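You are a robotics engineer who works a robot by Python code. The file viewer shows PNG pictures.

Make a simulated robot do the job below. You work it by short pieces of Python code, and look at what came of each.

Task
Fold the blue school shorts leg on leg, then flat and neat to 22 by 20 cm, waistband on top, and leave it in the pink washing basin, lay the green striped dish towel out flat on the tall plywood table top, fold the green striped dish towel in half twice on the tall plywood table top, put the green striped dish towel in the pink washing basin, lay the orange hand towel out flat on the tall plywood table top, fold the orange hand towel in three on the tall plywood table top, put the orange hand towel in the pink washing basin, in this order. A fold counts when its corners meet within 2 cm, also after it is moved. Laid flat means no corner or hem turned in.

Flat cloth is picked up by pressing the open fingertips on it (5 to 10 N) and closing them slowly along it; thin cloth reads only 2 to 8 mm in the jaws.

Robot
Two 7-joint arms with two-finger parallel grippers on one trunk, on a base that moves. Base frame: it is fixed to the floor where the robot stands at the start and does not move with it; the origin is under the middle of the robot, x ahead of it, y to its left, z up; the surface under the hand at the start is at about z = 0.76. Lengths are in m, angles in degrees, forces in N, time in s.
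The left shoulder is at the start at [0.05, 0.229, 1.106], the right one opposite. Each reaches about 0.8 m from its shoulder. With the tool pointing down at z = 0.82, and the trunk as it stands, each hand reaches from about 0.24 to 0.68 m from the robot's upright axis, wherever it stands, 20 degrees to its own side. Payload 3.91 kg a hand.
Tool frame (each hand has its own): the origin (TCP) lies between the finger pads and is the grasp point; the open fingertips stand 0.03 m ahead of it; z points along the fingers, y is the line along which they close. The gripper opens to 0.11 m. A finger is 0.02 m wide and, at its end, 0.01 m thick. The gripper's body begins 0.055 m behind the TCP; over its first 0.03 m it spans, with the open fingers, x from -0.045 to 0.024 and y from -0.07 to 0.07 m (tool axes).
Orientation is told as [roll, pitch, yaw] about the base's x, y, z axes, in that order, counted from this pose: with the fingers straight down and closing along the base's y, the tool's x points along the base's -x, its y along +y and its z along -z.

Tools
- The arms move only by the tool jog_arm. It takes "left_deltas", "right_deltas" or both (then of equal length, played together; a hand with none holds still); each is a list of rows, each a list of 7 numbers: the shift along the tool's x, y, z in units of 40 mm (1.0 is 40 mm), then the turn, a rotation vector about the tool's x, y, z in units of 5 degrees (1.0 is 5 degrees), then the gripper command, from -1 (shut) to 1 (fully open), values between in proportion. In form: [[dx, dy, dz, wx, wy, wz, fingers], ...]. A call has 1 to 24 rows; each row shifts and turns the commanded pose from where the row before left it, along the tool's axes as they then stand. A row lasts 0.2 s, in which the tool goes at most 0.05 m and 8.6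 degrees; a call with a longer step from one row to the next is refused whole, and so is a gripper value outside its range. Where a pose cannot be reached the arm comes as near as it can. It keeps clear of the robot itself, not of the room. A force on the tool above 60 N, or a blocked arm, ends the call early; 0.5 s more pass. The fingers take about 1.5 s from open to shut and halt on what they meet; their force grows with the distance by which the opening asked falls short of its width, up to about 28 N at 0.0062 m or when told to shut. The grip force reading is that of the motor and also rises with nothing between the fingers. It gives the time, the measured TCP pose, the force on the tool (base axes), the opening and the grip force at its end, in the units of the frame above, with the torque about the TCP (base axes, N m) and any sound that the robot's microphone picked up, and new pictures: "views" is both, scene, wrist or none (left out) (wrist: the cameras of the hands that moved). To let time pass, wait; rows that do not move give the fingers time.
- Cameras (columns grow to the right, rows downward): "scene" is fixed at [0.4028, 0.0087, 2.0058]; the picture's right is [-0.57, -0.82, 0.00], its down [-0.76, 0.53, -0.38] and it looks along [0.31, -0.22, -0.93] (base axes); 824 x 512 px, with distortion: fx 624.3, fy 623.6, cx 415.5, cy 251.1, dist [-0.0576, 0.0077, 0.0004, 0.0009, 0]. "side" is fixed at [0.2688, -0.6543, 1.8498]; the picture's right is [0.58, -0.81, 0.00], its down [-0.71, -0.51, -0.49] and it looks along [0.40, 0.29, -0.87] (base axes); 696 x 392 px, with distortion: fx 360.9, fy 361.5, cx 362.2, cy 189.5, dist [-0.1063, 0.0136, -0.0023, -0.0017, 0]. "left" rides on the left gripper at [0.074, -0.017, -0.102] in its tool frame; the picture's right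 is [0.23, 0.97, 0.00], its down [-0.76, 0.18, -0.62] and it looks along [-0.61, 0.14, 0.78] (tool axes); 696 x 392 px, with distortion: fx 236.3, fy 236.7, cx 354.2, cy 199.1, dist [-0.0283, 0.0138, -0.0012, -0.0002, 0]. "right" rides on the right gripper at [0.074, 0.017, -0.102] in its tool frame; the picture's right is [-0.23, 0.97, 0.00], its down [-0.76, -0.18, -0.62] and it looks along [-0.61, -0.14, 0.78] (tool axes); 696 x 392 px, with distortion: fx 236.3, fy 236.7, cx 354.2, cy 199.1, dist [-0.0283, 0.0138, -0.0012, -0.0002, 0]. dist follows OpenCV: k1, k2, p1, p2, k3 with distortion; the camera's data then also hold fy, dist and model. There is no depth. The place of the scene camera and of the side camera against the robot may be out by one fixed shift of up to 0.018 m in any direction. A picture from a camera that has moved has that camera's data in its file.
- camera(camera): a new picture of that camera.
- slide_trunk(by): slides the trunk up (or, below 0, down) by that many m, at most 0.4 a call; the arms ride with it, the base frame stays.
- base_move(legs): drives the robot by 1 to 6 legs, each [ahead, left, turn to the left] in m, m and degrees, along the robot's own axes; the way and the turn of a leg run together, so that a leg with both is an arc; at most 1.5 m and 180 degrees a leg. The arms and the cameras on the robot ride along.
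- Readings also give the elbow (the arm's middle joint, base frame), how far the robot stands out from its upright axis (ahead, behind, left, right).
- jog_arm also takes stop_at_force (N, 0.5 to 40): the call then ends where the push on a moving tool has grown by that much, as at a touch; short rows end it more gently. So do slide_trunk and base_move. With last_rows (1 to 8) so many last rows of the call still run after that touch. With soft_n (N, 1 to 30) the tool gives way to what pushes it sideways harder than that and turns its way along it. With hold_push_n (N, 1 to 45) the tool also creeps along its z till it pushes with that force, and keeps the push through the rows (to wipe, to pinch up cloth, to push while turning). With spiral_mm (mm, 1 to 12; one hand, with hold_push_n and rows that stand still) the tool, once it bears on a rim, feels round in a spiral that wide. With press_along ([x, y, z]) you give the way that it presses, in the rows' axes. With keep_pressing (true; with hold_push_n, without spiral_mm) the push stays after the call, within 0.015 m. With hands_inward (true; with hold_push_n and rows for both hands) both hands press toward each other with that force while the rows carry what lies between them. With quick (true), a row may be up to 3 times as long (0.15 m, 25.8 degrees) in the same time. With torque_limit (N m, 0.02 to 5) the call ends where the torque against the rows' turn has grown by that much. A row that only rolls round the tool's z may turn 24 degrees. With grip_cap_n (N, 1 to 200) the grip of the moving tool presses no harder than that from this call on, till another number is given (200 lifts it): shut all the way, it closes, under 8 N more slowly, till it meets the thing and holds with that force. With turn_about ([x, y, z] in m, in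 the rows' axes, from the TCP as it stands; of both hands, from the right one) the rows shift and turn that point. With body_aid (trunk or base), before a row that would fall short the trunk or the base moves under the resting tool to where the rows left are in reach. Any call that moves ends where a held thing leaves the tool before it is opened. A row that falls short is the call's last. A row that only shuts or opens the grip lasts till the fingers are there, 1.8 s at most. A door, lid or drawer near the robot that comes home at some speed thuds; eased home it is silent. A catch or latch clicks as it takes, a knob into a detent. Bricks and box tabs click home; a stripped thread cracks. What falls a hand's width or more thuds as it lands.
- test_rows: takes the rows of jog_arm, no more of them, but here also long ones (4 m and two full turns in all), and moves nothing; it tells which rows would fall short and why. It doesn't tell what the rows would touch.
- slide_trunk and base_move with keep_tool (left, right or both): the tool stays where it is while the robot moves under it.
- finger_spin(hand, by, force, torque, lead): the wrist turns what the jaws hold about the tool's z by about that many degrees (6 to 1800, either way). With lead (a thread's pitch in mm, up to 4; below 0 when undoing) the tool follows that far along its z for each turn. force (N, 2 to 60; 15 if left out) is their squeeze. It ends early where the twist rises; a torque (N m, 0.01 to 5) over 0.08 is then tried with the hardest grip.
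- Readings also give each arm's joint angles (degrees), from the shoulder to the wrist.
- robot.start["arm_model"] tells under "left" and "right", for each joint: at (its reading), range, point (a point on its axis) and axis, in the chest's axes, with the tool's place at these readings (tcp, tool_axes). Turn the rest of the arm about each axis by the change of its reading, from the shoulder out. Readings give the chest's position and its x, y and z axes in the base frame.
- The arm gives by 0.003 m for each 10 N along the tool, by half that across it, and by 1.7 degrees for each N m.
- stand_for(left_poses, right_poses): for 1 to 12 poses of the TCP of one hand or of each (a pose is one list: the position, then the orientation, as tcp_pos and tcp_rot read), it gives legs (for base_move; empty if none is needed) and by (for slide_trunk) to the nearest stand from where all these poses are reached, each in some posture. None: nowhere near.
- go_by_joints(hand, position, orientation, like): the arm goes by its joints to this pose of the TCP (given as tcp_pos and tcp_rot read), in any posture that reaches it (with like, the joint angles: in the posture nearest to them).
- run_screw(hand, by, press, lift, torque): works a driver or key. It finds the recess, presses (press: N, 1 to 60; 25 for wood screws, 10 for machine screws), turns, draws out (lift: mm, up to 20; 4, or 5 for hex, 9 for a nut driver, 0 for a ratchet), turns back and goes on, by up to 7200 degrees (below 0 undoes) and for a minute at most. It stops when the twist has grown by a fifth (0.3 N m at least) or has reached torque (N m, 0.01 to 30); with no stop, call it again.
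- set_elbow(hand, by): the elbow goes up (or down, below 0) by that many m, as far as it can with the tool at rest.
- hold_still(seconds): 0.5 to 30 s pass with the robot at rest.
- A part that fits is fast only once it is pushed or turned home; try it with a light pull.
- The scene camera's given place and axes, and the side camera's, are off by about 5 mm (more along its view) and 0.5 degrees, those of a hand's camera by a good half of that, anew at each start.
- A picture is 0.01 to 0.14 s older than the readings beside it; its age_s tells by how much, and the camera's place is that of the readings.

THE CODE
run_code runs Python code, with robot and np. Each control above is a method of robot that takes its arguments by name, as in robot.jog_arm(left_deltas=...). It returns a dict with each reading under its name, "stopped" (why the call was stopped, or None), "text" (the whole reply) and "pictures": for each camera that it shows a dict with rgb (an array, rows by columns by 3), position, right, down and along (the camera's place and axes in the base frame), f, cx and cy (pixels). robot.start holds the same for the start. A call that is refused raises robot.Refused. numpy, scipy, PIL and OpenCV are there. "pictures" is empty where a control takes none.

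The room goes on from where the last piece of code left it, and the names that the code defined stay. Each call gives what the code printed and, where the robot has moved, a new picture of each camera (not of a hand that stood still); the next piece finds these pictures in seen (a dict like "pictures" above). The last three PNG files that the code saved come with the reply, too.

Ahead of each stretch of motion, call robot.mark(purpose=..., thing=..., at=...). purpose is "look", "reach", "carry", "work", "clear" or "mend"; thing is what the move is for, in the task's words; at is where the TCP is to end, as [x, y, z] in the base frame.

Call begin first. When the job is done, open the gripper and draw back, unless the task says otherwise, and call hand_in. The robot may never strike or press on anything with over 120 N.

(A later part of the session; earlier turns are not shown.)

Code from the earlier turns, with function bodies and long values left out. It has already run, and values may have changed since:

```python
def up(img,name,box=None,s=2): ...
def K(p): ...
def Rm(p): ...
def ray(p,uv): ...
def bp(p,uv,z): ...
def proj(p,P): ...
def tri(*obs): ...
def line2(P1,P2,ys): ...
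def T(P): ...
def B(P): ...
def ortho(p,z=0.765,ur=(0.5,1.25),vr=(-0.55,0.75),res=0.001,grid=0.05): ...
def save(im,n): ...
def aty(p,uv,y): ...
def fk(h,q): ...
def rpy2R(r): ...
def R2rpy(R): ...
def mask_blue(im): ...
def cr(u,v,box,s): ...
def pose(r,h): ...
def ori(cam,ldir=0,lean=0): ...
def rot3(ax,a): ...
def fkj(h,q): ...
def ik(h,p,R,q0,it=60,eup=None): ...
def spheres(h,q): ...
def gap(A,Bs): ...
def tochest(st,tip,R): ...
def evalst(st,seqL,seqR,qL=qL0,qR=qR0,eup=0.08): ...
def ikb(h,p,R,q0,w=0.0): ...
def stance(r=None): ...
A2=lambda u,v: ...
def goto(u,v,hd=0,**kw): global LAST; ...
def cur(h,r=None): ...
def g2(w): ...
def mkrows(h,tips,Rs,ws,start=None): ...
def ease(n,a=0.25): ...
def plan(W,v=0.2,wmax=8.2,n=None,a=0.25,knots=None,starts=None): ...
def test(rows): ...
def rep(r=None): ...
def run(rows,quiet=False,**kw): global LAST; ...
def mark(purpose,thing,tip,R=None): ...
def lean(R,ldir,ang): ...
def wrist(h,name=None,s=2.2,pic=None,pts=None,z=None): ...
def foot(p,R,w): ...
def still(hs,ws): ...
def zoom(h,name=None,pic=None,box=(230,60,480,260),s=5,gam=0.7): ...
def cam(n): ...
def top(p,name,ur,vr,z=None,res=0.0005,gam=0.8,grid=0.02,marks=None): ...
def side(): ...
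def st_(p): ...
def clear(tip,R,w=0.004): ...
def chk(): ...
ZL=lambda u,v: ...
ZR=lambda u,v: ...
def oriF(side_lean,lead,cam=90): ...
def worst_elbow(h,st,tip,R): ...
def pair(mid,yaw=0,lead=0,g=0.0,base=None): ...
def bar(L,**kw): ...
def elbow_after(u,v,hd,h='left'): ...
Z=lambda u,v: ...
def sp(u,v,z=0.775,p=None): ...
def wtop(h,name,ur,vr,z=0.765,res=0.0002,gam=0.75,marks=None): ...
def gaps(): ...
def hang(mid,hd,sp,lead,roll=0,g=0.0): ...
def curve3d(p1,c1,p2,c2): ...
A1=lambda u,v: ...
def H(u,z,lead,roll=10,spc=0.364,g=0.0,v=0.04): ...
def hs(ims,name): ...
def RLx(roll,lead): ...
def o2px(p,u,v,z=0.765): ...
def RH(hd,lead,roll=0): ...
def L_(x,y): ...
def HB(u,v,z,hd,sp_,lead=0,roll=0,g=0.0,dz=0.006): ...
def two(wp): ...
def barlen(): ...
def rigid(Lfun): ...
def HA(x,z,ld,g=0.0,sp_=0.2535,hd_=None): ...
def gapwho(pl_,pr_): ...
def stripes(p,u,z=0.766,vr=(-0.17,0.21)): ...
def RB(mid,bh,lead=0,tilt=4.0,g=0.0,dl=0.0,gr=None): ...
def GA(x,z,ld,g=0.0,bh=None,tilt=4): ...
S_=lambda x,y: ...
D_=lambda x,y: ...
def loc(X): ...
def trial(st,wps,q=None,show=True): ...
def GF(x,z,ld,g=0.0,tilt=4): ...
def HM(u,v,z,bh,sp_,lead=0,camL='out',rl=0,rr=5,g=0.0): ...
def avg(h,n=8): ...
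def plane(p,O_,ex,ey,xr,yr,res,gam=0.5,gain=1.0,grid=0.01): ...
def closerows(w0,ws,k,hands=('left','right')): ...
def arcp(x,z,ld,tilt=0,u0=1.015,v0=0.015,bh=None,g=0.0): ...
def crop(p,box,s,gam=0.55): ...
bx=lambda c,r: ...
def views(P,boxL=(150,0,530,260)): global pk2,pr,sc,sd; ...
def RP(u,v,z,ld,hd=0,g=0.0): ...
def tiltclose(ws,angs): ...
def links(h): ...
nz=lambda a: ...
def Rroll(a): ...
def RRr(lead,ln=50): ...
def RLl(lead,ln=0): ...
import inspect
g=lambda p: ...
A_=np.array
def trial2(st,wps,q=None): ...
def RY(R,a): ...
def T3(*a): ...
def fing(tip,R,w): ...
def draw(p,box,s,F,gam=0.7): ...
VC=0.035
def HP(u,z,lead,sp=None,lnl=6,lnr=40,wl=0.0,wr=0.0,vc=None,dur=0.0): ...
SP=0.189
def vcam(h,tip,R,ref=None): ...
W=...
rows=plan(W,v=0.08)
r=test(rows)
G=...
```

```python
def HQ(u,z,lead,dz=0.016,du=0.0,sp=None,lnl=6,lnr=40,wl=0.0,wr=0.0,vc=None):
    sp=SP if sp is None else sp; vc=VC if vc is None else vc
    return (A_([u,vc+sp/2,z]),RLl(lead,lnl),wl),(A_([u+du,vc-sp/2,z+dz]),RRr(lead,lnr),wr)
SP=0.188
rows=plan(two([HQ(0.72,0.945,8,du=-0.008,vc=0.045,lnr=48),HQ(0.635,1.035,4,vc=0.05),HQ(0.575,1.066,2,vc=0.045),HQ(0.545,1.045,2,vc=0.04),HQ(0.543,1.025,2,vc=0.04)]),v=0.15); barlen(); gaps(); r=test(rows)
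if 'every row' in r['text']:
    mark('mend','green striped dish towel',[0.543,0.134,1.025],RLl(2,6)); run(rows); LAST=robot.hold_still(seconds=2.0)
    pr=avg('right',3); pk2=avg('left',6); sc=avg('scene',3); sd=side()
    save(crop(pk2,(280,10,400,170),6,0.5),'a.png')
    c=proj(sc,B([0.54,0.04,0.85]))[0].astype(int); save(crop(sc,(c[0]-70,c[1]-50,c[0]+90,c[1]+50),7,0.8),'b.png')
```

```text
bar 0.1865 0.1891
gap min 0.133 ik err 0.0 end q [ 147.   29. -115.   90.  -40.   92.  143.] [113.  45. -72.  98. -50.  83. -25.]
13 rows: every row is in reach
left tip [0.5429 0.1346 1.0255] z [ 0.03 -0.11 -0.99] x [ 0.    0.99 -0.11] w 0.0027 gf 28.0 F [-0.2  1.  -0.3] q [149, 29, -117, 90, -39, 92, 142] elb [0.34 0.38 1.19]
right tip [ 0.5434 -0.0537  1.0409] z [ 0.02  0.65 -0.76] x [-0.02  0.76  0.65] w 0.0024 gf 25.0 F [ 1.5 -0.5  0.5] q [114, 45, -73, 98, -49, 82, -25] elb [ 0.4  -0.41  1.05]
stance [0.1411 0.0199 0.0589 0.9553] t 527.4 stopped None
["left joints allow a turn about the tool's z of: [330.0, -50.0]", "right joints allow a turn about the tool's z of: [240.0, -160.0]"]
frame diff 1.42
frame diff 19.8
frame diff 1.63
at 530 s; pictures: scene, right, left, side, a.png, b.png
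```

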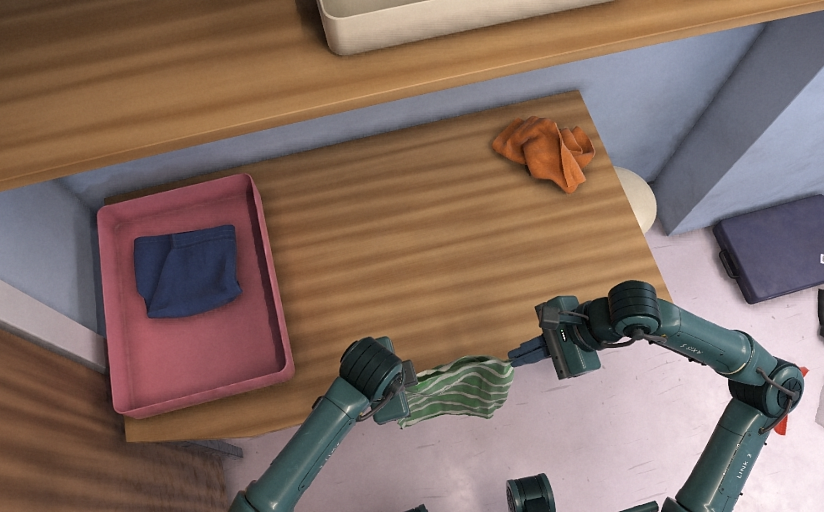

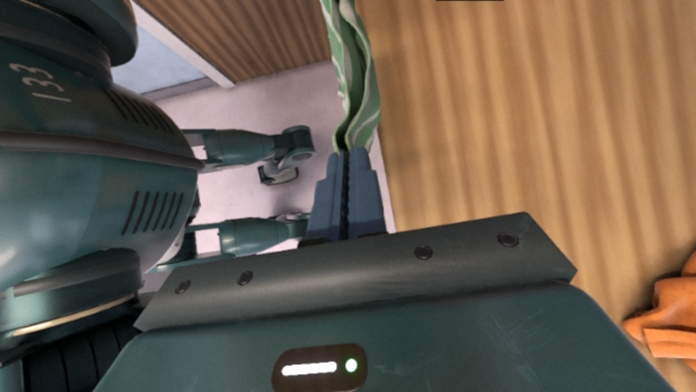

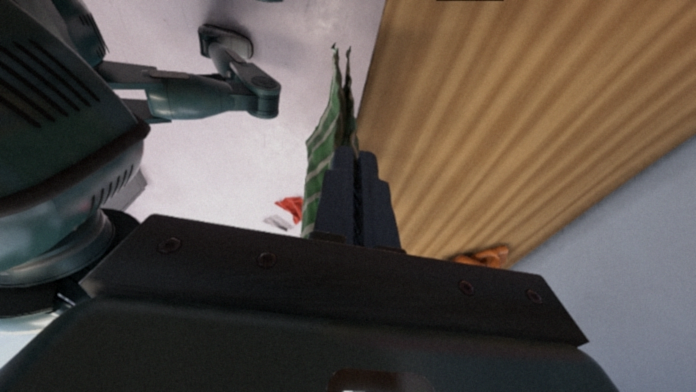

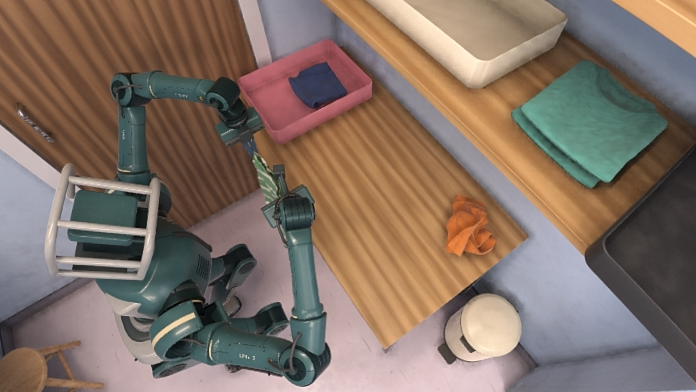

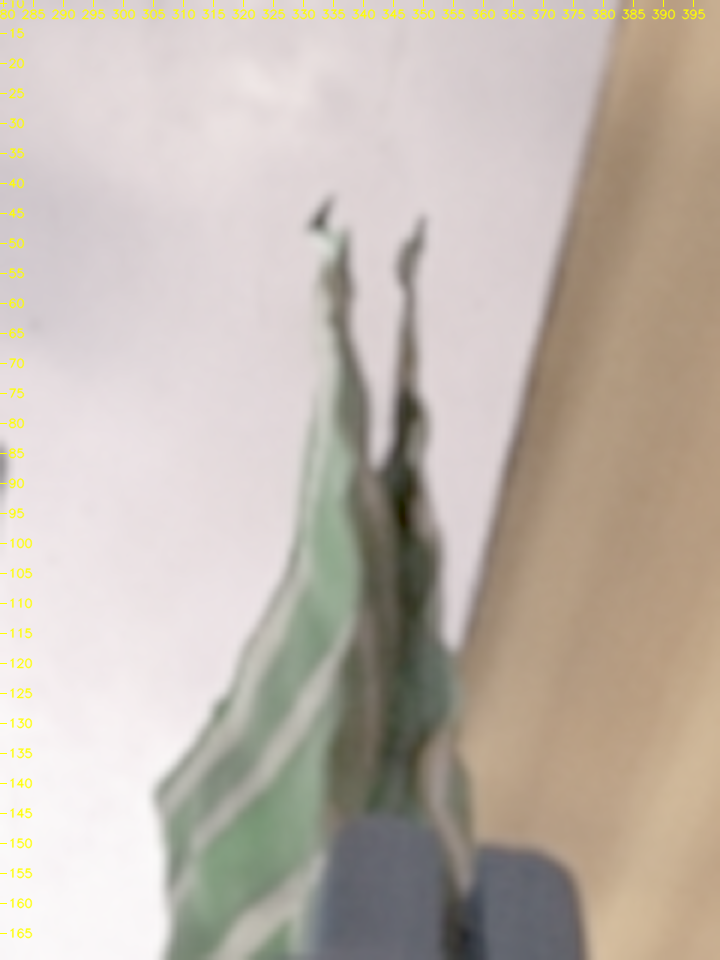

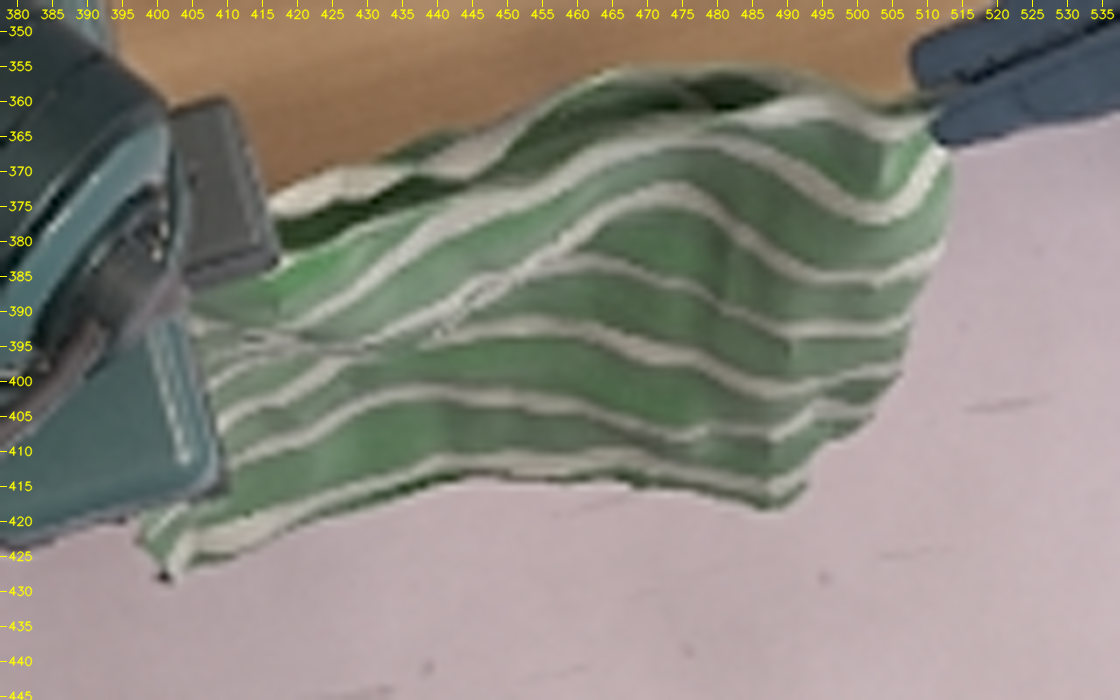

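```python
rows=plan(two([HQ(0.60,1.021,2,vc=0.04),HQ(0.66,1.006,3,vc=0.04),HQ(0.72,0.975,5,vc=0.04,du=0.002),HQ(0.785,0.92,12,vc=0.04,du=0.004,dz=0.015),HQ(0.838,0.862,22,vc=0.04,du=0.006,dz=0.014)]),v=0.10,a=0.2); barlen(); gaps(); r=test(rows)
if 'every row' in r['text']:
    mark('carry','green striped dish towel',[0.838,0.134,0.862],RLl(22,6)); run(rows); LAST=robot.hold_still(seconds=0.5)
    pr=avg('right',2); pk2=avg('left',4); sc=avg('scene',3)
    top(sc,'a.png',(0.55,0.85),(-0.12,0.22),res=0.0003)
```

```text
bar 0.1886 0.1888
gap min 0.132 ik err 0.0 end q [ 113.    8. -125.   43.  -56.   65.  116.] [ 94.  15. -80.  34. -64.  70. -82.]
19 rows: every row is in reach
left tip [0.8378 0.1337 0.8626] z [ 0.37 -0.11 -0.92] x [ 0.04  0.99 -0.1 ] w 0.0027 gf 28.5 F [-0.6  1.9  0.1] q [112, 8, -123, 42, -58, 66, 117] elb [0.48 0.28 1.06]
right tip [ 0.8433 -0.0552  0.8766] z [ 0.29  0.65 -0.71] x [-0.24  0.76  0.6 ] w 0.0024 gf 24.6 F [ 0.9 -0.6  2.5] q [94, 16, -78, 35, -65, 70, -82] elb [ 0.49 -0.27  0.98]
stance [0.1412 0.02   0.0589 0.955 ] t 535.1 stopped None
["left joints allow a turn about the tool's z of: [290.0, -60.0]", "right joints allow a turn about the tool's z of: [260.0, -90.0]"]
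frame diff 1.3
frame diff 2.16
frame diff 1.62
at 536 s; pictures: scene, right, left, side, a.png
```

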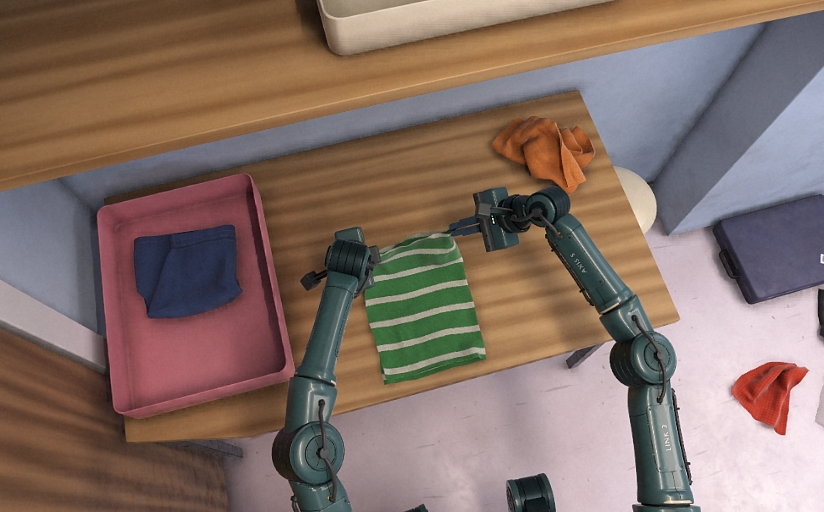

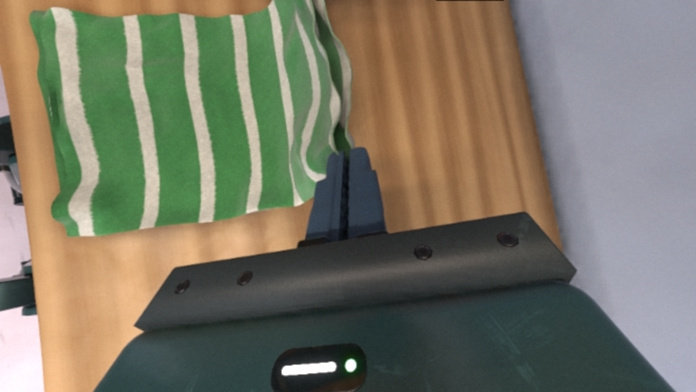

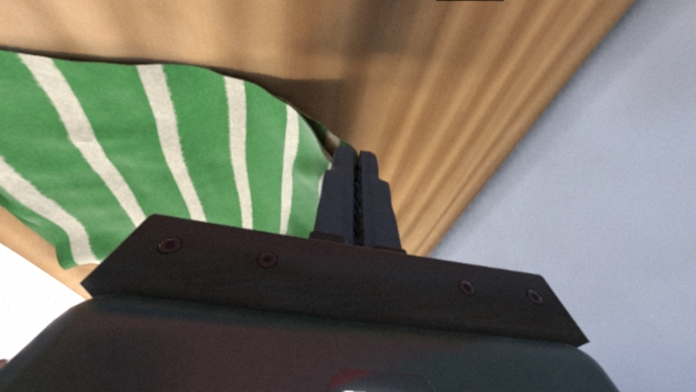

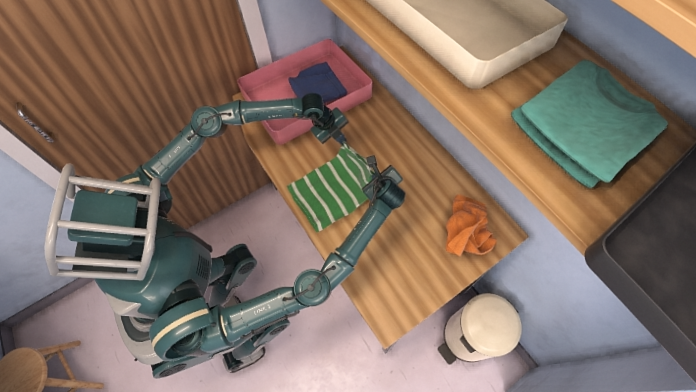

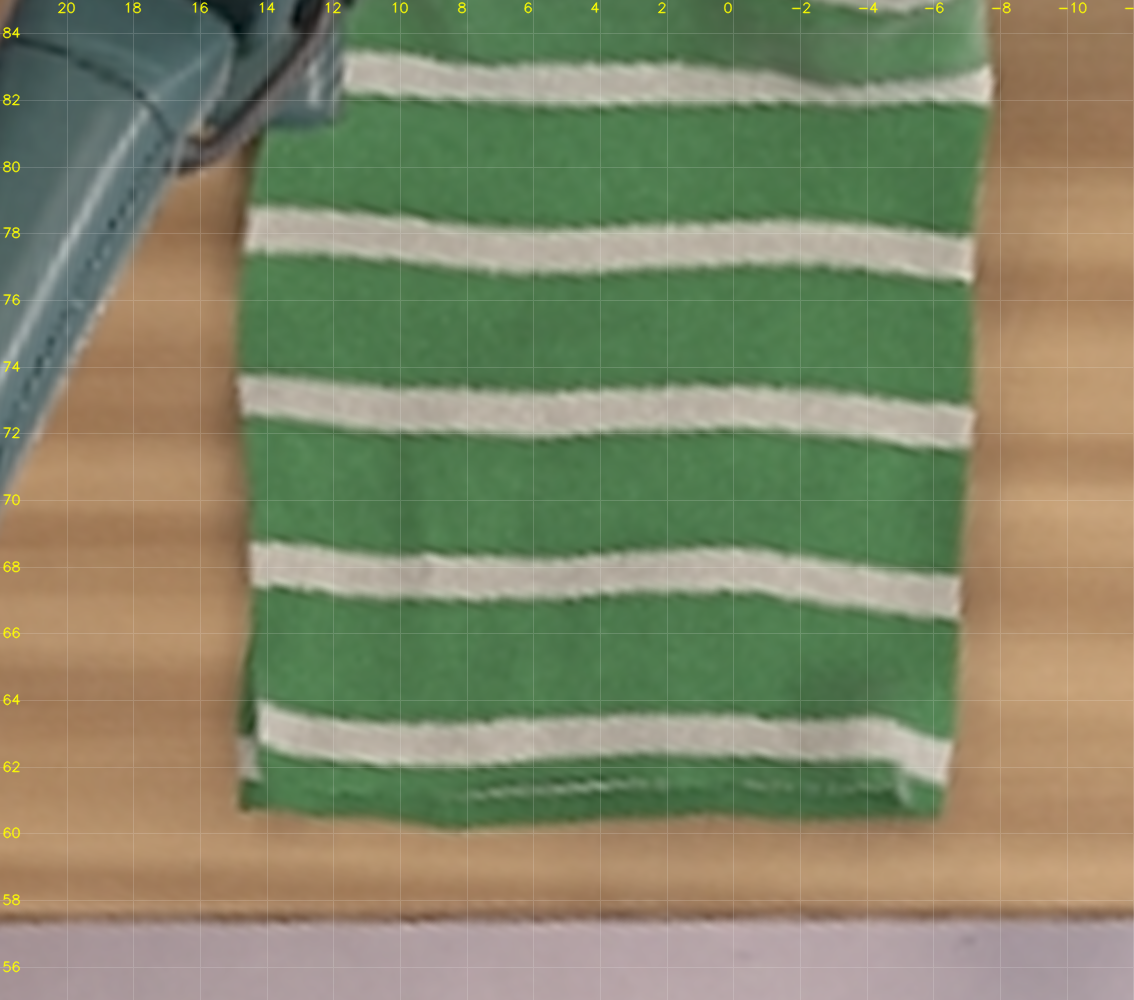

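```python
SP=0.189
rows=plan(two([HQ(0.775,0.884,22,vc=0.039,du=0.0,dz=0.014),HQ(0.72,0.874,26,vc=0.039,du=-0.007,dz=0.012,lnl=8),HQ(0.675,0.842,32,vc=0.039,du=-0.013,dz=0.007,lnl=10)]),v=0.10,a=0.2); barlen(); gaps(); chk(); r=test(rows)
if 'every row' in r['text']:
    mark('work','green striped dish towel',[0.635,0.134,0.781],RLl(45,10)); run(rows); LAST=robot.hold_still(seconds=0.5)
    pr=avg('right',4); pk2=avg('left',6); sc=avg('scene',3)
    a=top(pk2,None,(0.56,0.70),(0.07,0.20),res=0.0002,grid=0.01,gam=0.7); b=top(pr,None,(0.56,0.70),(-0.11,0.02),res=0.0002,grid=0.01,gam=0.8); hs([a,b],'a.png')
    top(sc,'b.png',(0.55,0.82),(-0.12,0.22),res=0.0003)
```

```text
bar 0.1892 0.1896
gap min 0.134 ik err 0.0 end q [ 136.   30. -135.  110.  -86.   41.  162.] [ 91.  52. -84. 110. -88.  47. -43.]
left body over table 0.112 to basin 0.115 top 1.141
right body over table 0.083 to basin 0.361 top 1.113
11 rows: every row is in reach
left tip [0.6757 0.1341 0.8413] z [ 0.52 -0.17 -0.83] x [ 0.09  0.99 -0.14] w 0.0027 gf 28.2 F [-0.7  2.1  0.3] q [129, 34, -126, 110, -92, 49, 163] elb [0.4  0.41 1.12]
right tip [ 0.6628 -0.0546  0.8488] z [ 0.41  0.64 -0.65] x [-0.34  0.77  0.54] w 0.0024 gf 24.7 F [ 1.3 -0.5  2.9] q [93, 52, -87, 110, -87, 45, -43] elb [ 0.4  -0.44  0.97]
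stance [0.1412 0.02   0.0589 0.9553] t 538.9 stopped None
["left joints allow a turn about the tool's z of: [330.0, -10.0]", "right joints allow a turn about the tool's z of: [260.0, -130.0]"]
frame diff 3.31
frame diff 6.17
frame diff 1.62
at 540 s; pictures: scene, right, left, side, a.png, b.png
```

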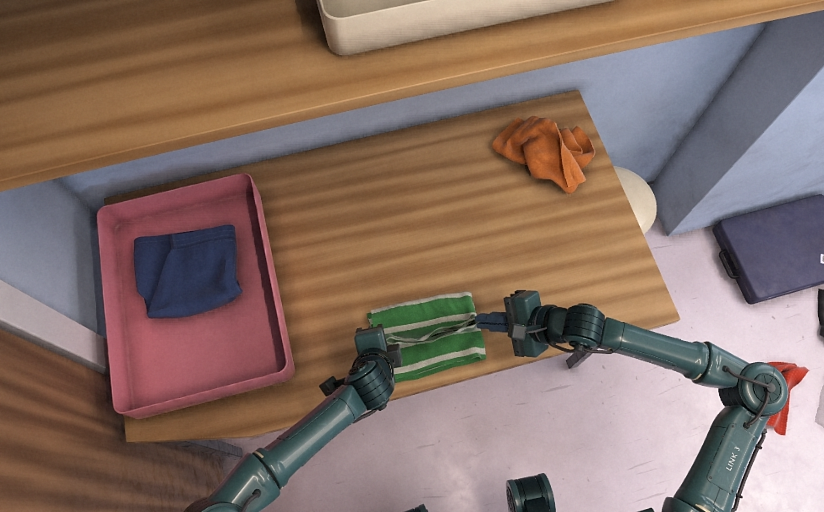

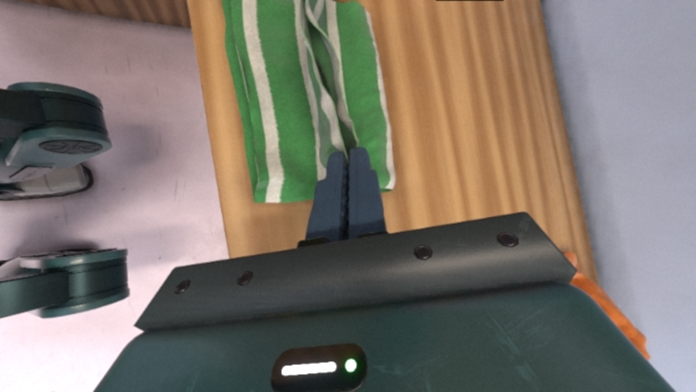

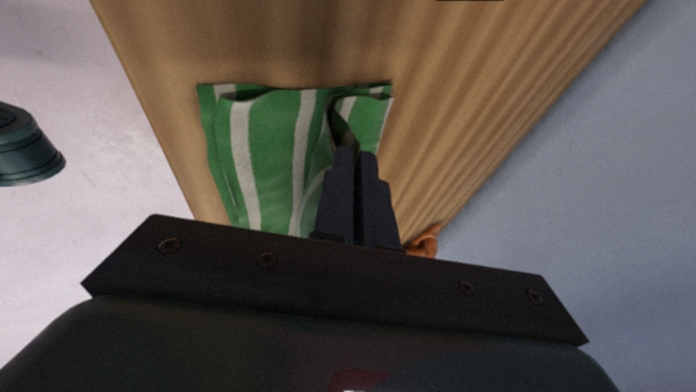

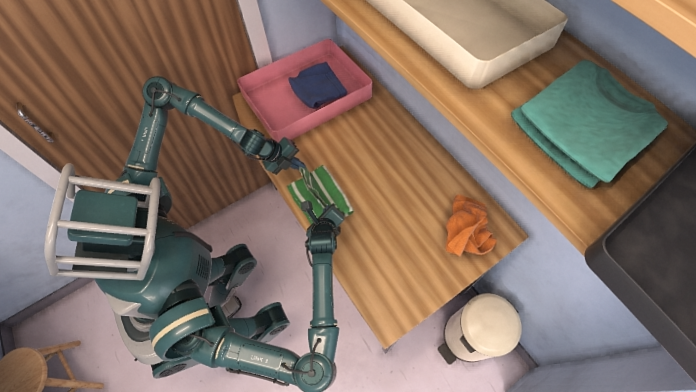

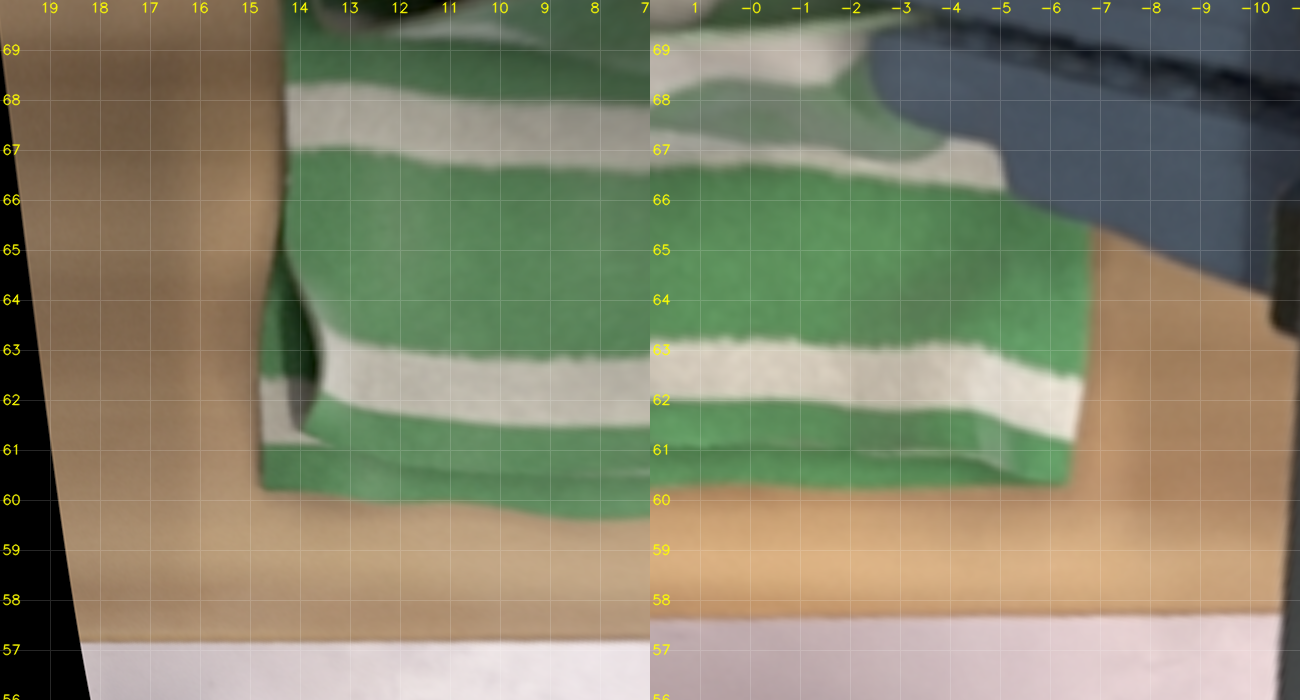

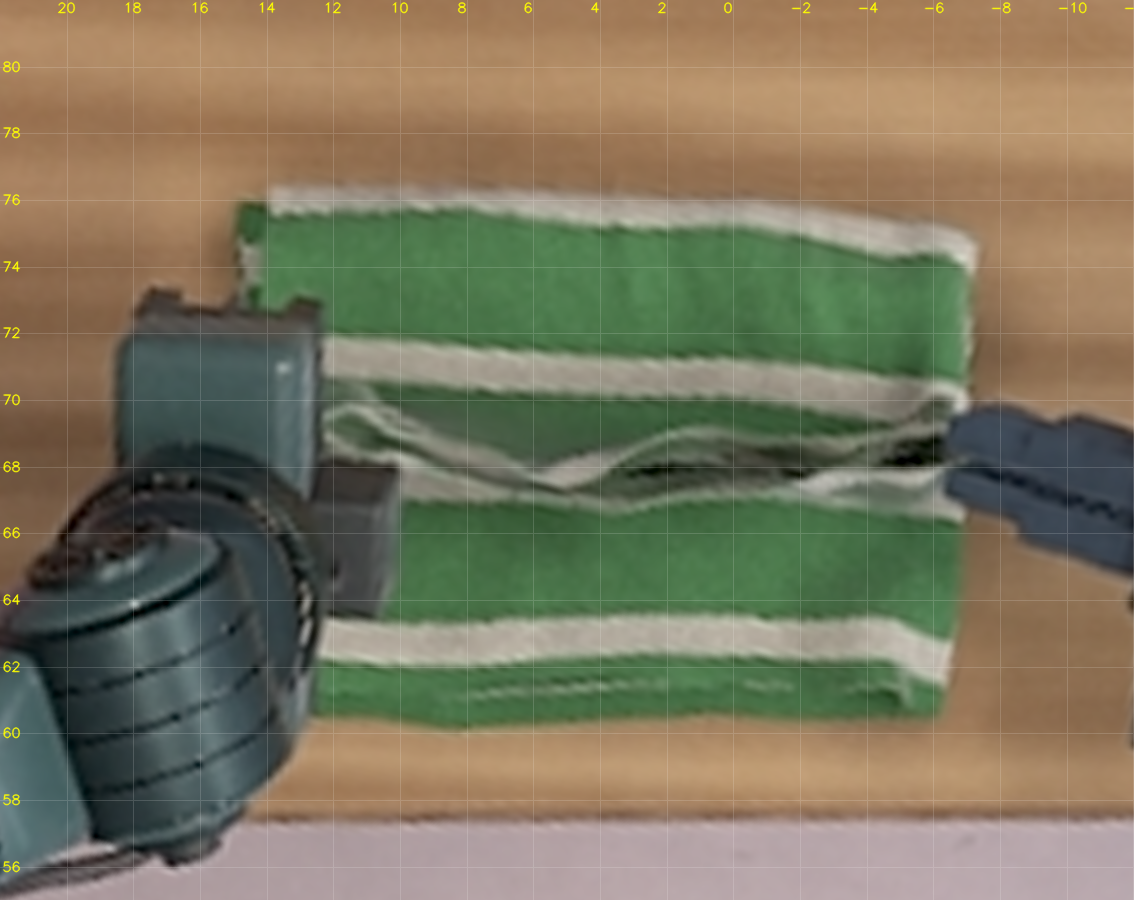

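```python
W={'left':[(A_([0.648,0.135,0.808]),RLl(40,10),0.0),(A_([0.6355,0.1355,0.7825]),RLl(45,10),0.0)],'right':[(A_([0.630,-0.0545,0.808]),RRr(40,40),0.0),(A_([0.6145,-0.0545,0.777]),RRr(45,40),0.0)]}
rows=plan(W,v=0.07,a=0.35); barlen(); gaps(); chk(); links('left'); links('right'); r=test(rows)
if 'every row' in r['text']:
    run(rows); LAST=robot.hold_still(seconds=0.5)
    pr=avg('right',4); pk2=avg('left',6); sc=avg('scene',3)
    save(crop(pk2,(250,70,480,240),5,0.55),'a.png'); save(crop(pr,(250,40,480,240),5,0.7),'b.png')
    top(sc,'c.png',(0.55,0.82),(-0.12,0.22),res=0.0003)
```

```text
bar 0.1895 0.1912
gap min 0.143 ik err 0.0 end q [  78.   48.  -81.  128. -139.   77.  169.] [  78.   59.  -89.  127. -128.   34.  -24.]
left body over table 0.029 to basin 0.102 top 1.078
right body over table -0.007 to basin 0.36 top 1.048
left links to basin 0.181 table 0.156 shelf 0.386 vmax 0.46
right links to basin 0.492 table 0.115 shelf 0.405 vmax -0.20
8 rows: every row is in reach
left tip [0.636  0.1354 0.7824] z [ 0.7  -0.18 -0.69] x [ 0.13  0.98 -0.13] w 0.0027 gf 27.9 F [-1.1  2.6  0.5] q [84, 48, -88, 128, -138, 74, 172] elb [0.41 0.47 0.93]
right tip [ 0.6141 -0.0549  0.7765] z [ 0.54  0.64 -0.55] x [-0.45  0.77  0.46] w 0.0024 gf 25.1 F [ 0.9 -1.3  4.1] q [82, 59, -93, 127, -129, 32, -22] elb [ 0.37 -0.46  0.93]
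stance [0.1412 0.02   0.0589 0.9552] t 541.6 stopped None
["left joints allow a turn about the tool's z of: [360.0, -50.0]", "right joints allow a turn about the tool's z of: [250.0, -200.0]"]
frame diff 4.17
frame diff 5.28
frame diff 1.62
at 542 s; pictures: scene, right, left, side, a.png, b.png, c.png
```

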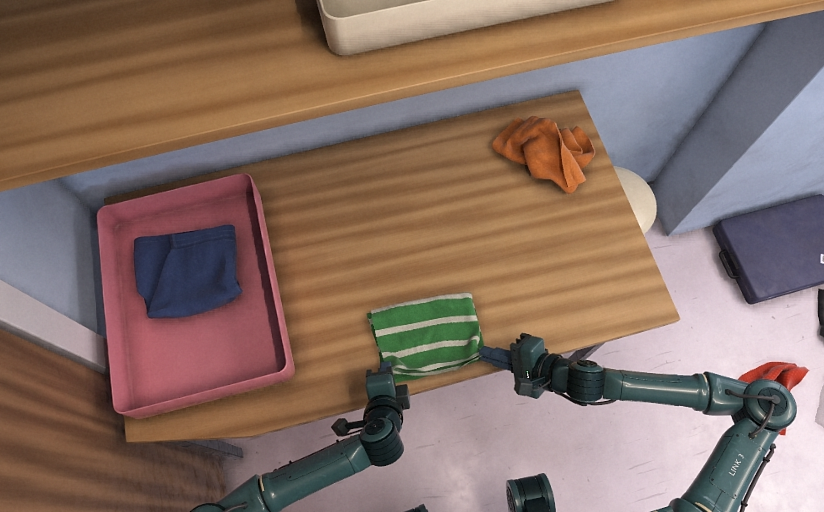

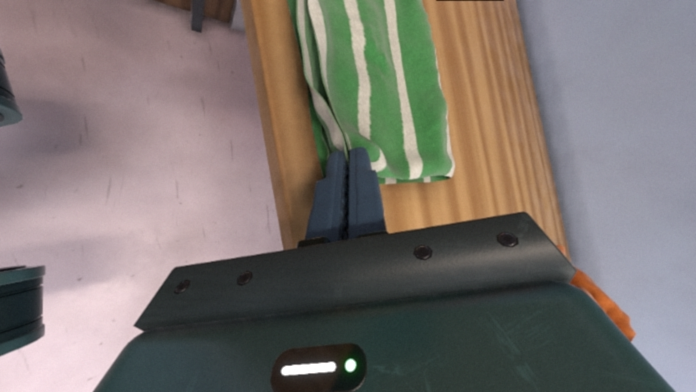

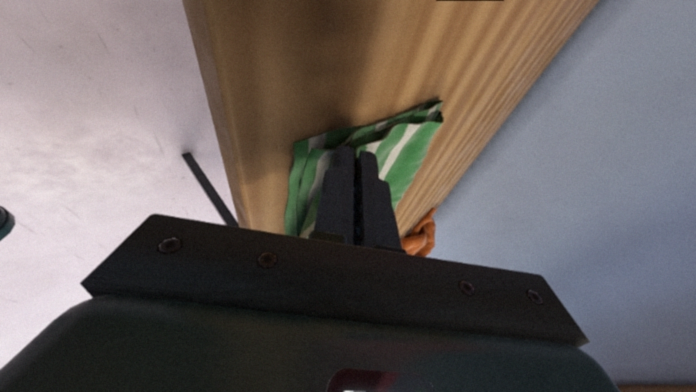

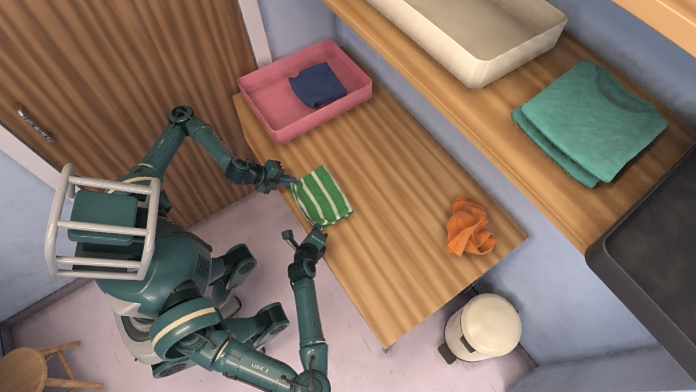

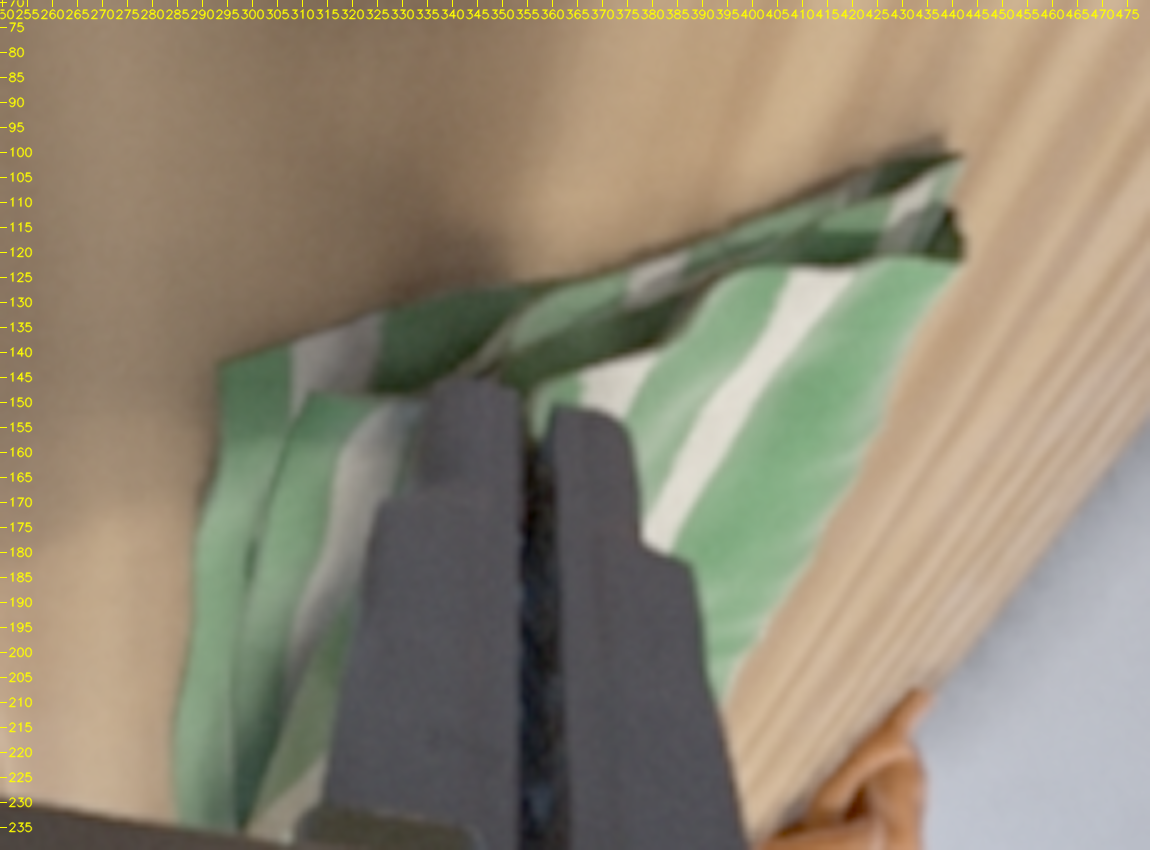

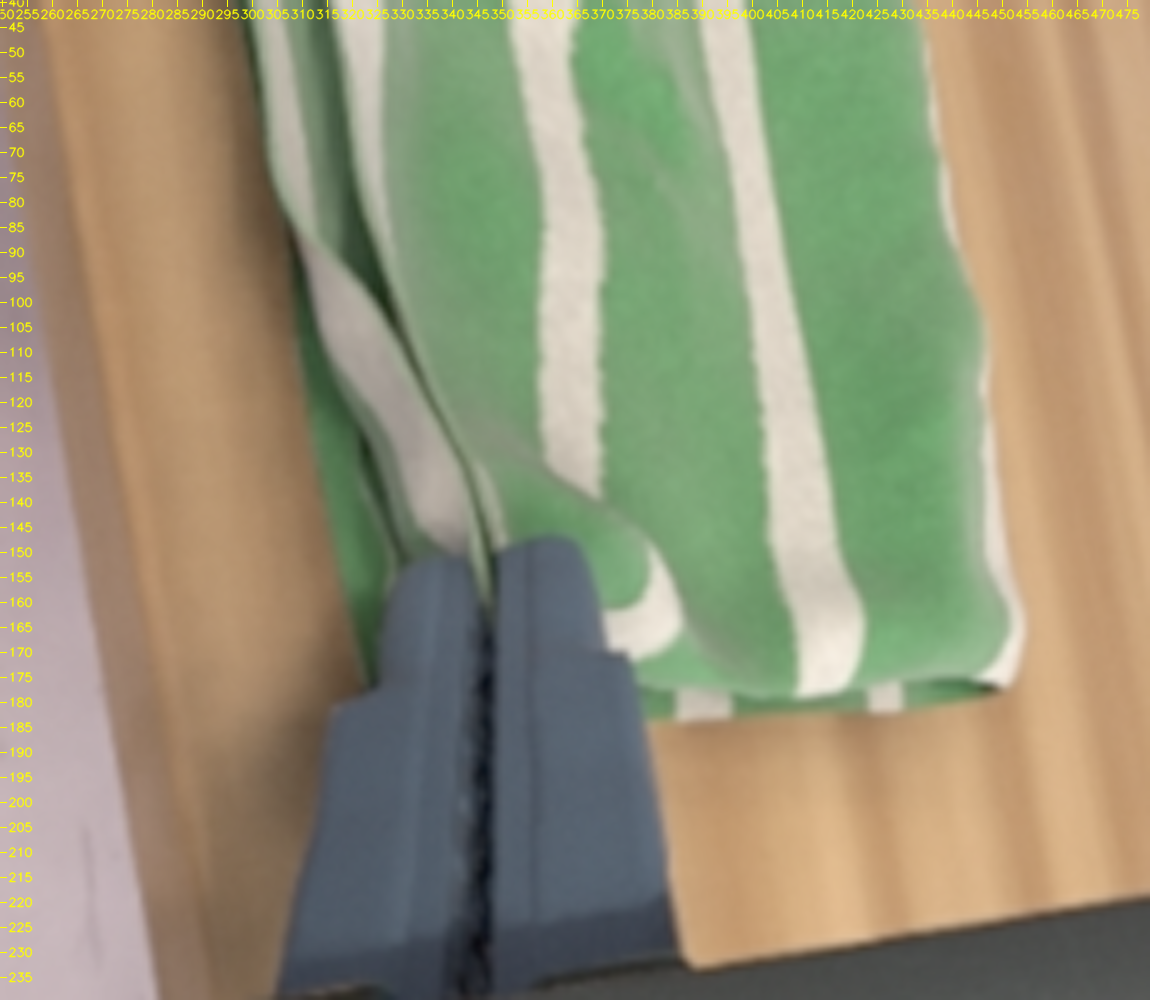

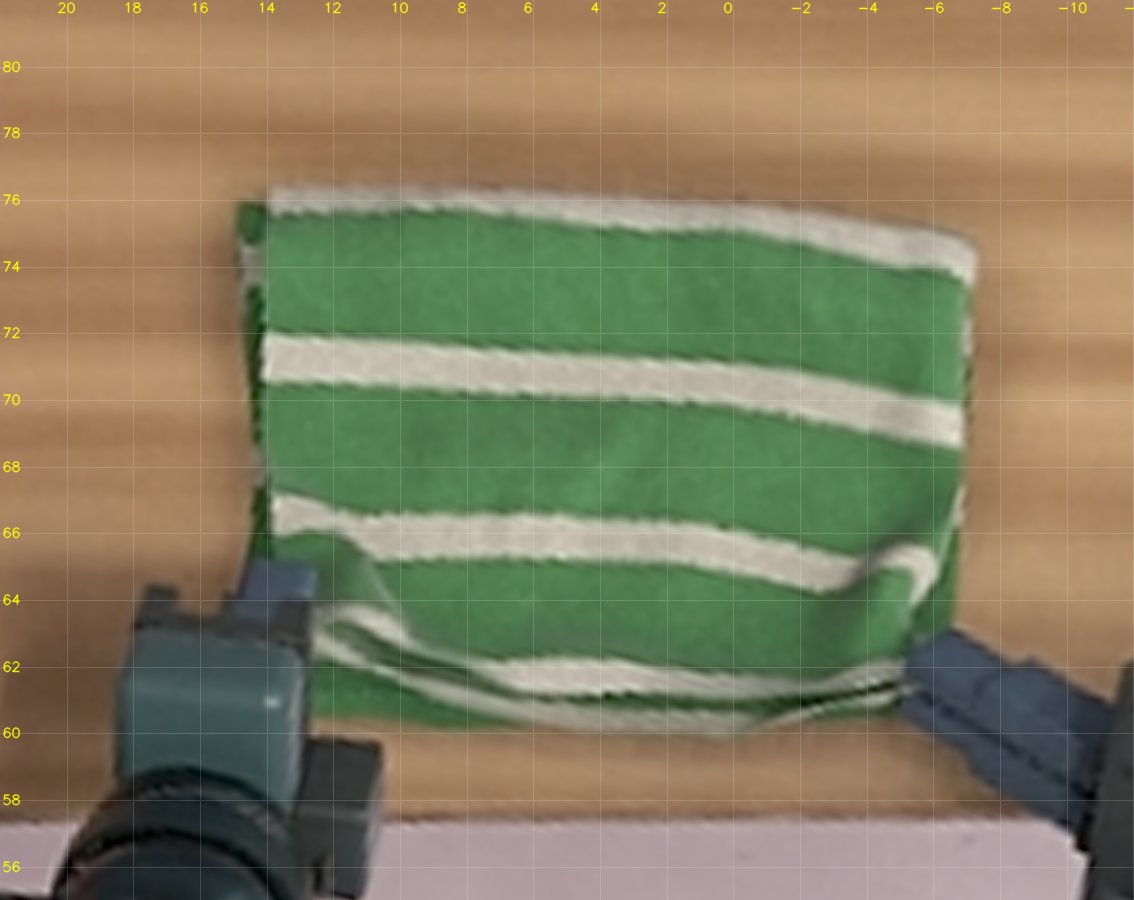

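```python
tl,Rl=cur('left'); tr_,Rr=cur('right')
yl=Rl[:,1]*np.sign(Rl[2,1]); yr=Rr[:,1]*np.sign(Rr[2,1]); print(yl,yr)
a=tl+[-0.004,0.0005,0]; b=tr_+[-0.003,-0.003,0]
W={'left':[(a,RLl(44,11),0.0),(a+yl*0.011,RLl(44,11),0.024),(a+yl*0.014+[-0.022,0.002,0.001],RLl(41,14),0.03),(a+yl*0.014+[-0.048,0.008,0.012],RLl(36,16),0.03)],
   'right':[(b,RRr(45,40),0.0),(b+yr*0.011,RRr(45,40),0.024),(b+yr*0.014+[-0.016,-0.014,0.001],RRr(42,40),0.03),(b+yr*0.014+[-0.034,-0.032,0.012],RRr(38,40),0.03)]}
rows=plan(W,v=0.06,n=14,knots=[0,0.12,0.42,0.72,1],a=0.15); gaps(); r=test(rows)
if 'every row' in r['text']:
    mark('clear','green striped dish towel',W['left'][-1][0],W['left'][-1][1]); run(rows); LAST=robot.hold_still(seconds=2.0)
    pr=avg('right',4); pk2=avg('left',8); sc=avg('scene',3)
    a=top(pk2,None,(0.57,0.69),(0.07,0.19),res=0.0002,grid=0.01,gam=0.6,z=0.766); b=top(pr,None,(0.57,0.69),(-0.10,0.02),res=0.0002,grid=0.01,gam=0.8,z=0.762); hs([a,b],'a.png')
    top(sc,'b.png',(0.55,0.82),(-0.12,0.22),res=0.0003)
```

```text
[0.7055 0.0011 0.7087] [0.7102 0.002  0.704 ]
gap min 0.148 ik err 0.0 end q [  81.   54.  -76.  132. -120.   74.  164.] [  89.   68.  -94.  130. -106.   35.  -35.]
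14 rows: every row is in reach
left tip [0.5931 0.144  0.8042] z [ 0.57 -0.28 -0.78] x [ 0.16  0.96 -0.22] w 0.0306 gf 0.0 F [-1.   2.5  0.4] q [82, 55, -77, 133, -120, 74, 165] elb [0.39 0.49 0.93]
right tip [ 0.587  -0.0898  0.7987] z [ 0.47  0.65 -0.6 ] x [-0.4   0.76  0.51] w 0.0303 gf 0.1 F [ 0.7 -0.8  3.4] q [88, 68, -94, 130, -106, 34, -35] elb [ 0.33 -0.49  0.95]
stance [0.1412 0.02   0.0589 0.9556] t 545.3 stopped None
["left joints allow a turn about the tool's z of: [360.0, -10.0]", "right joints allow a turn about the tool's z of: [210.0, -140.0]"]
frame diff 4.1
frame diff 6.53
frame diff 1.63
at 547 s; pictures: scene, right, left, side, a.png, b.png
```

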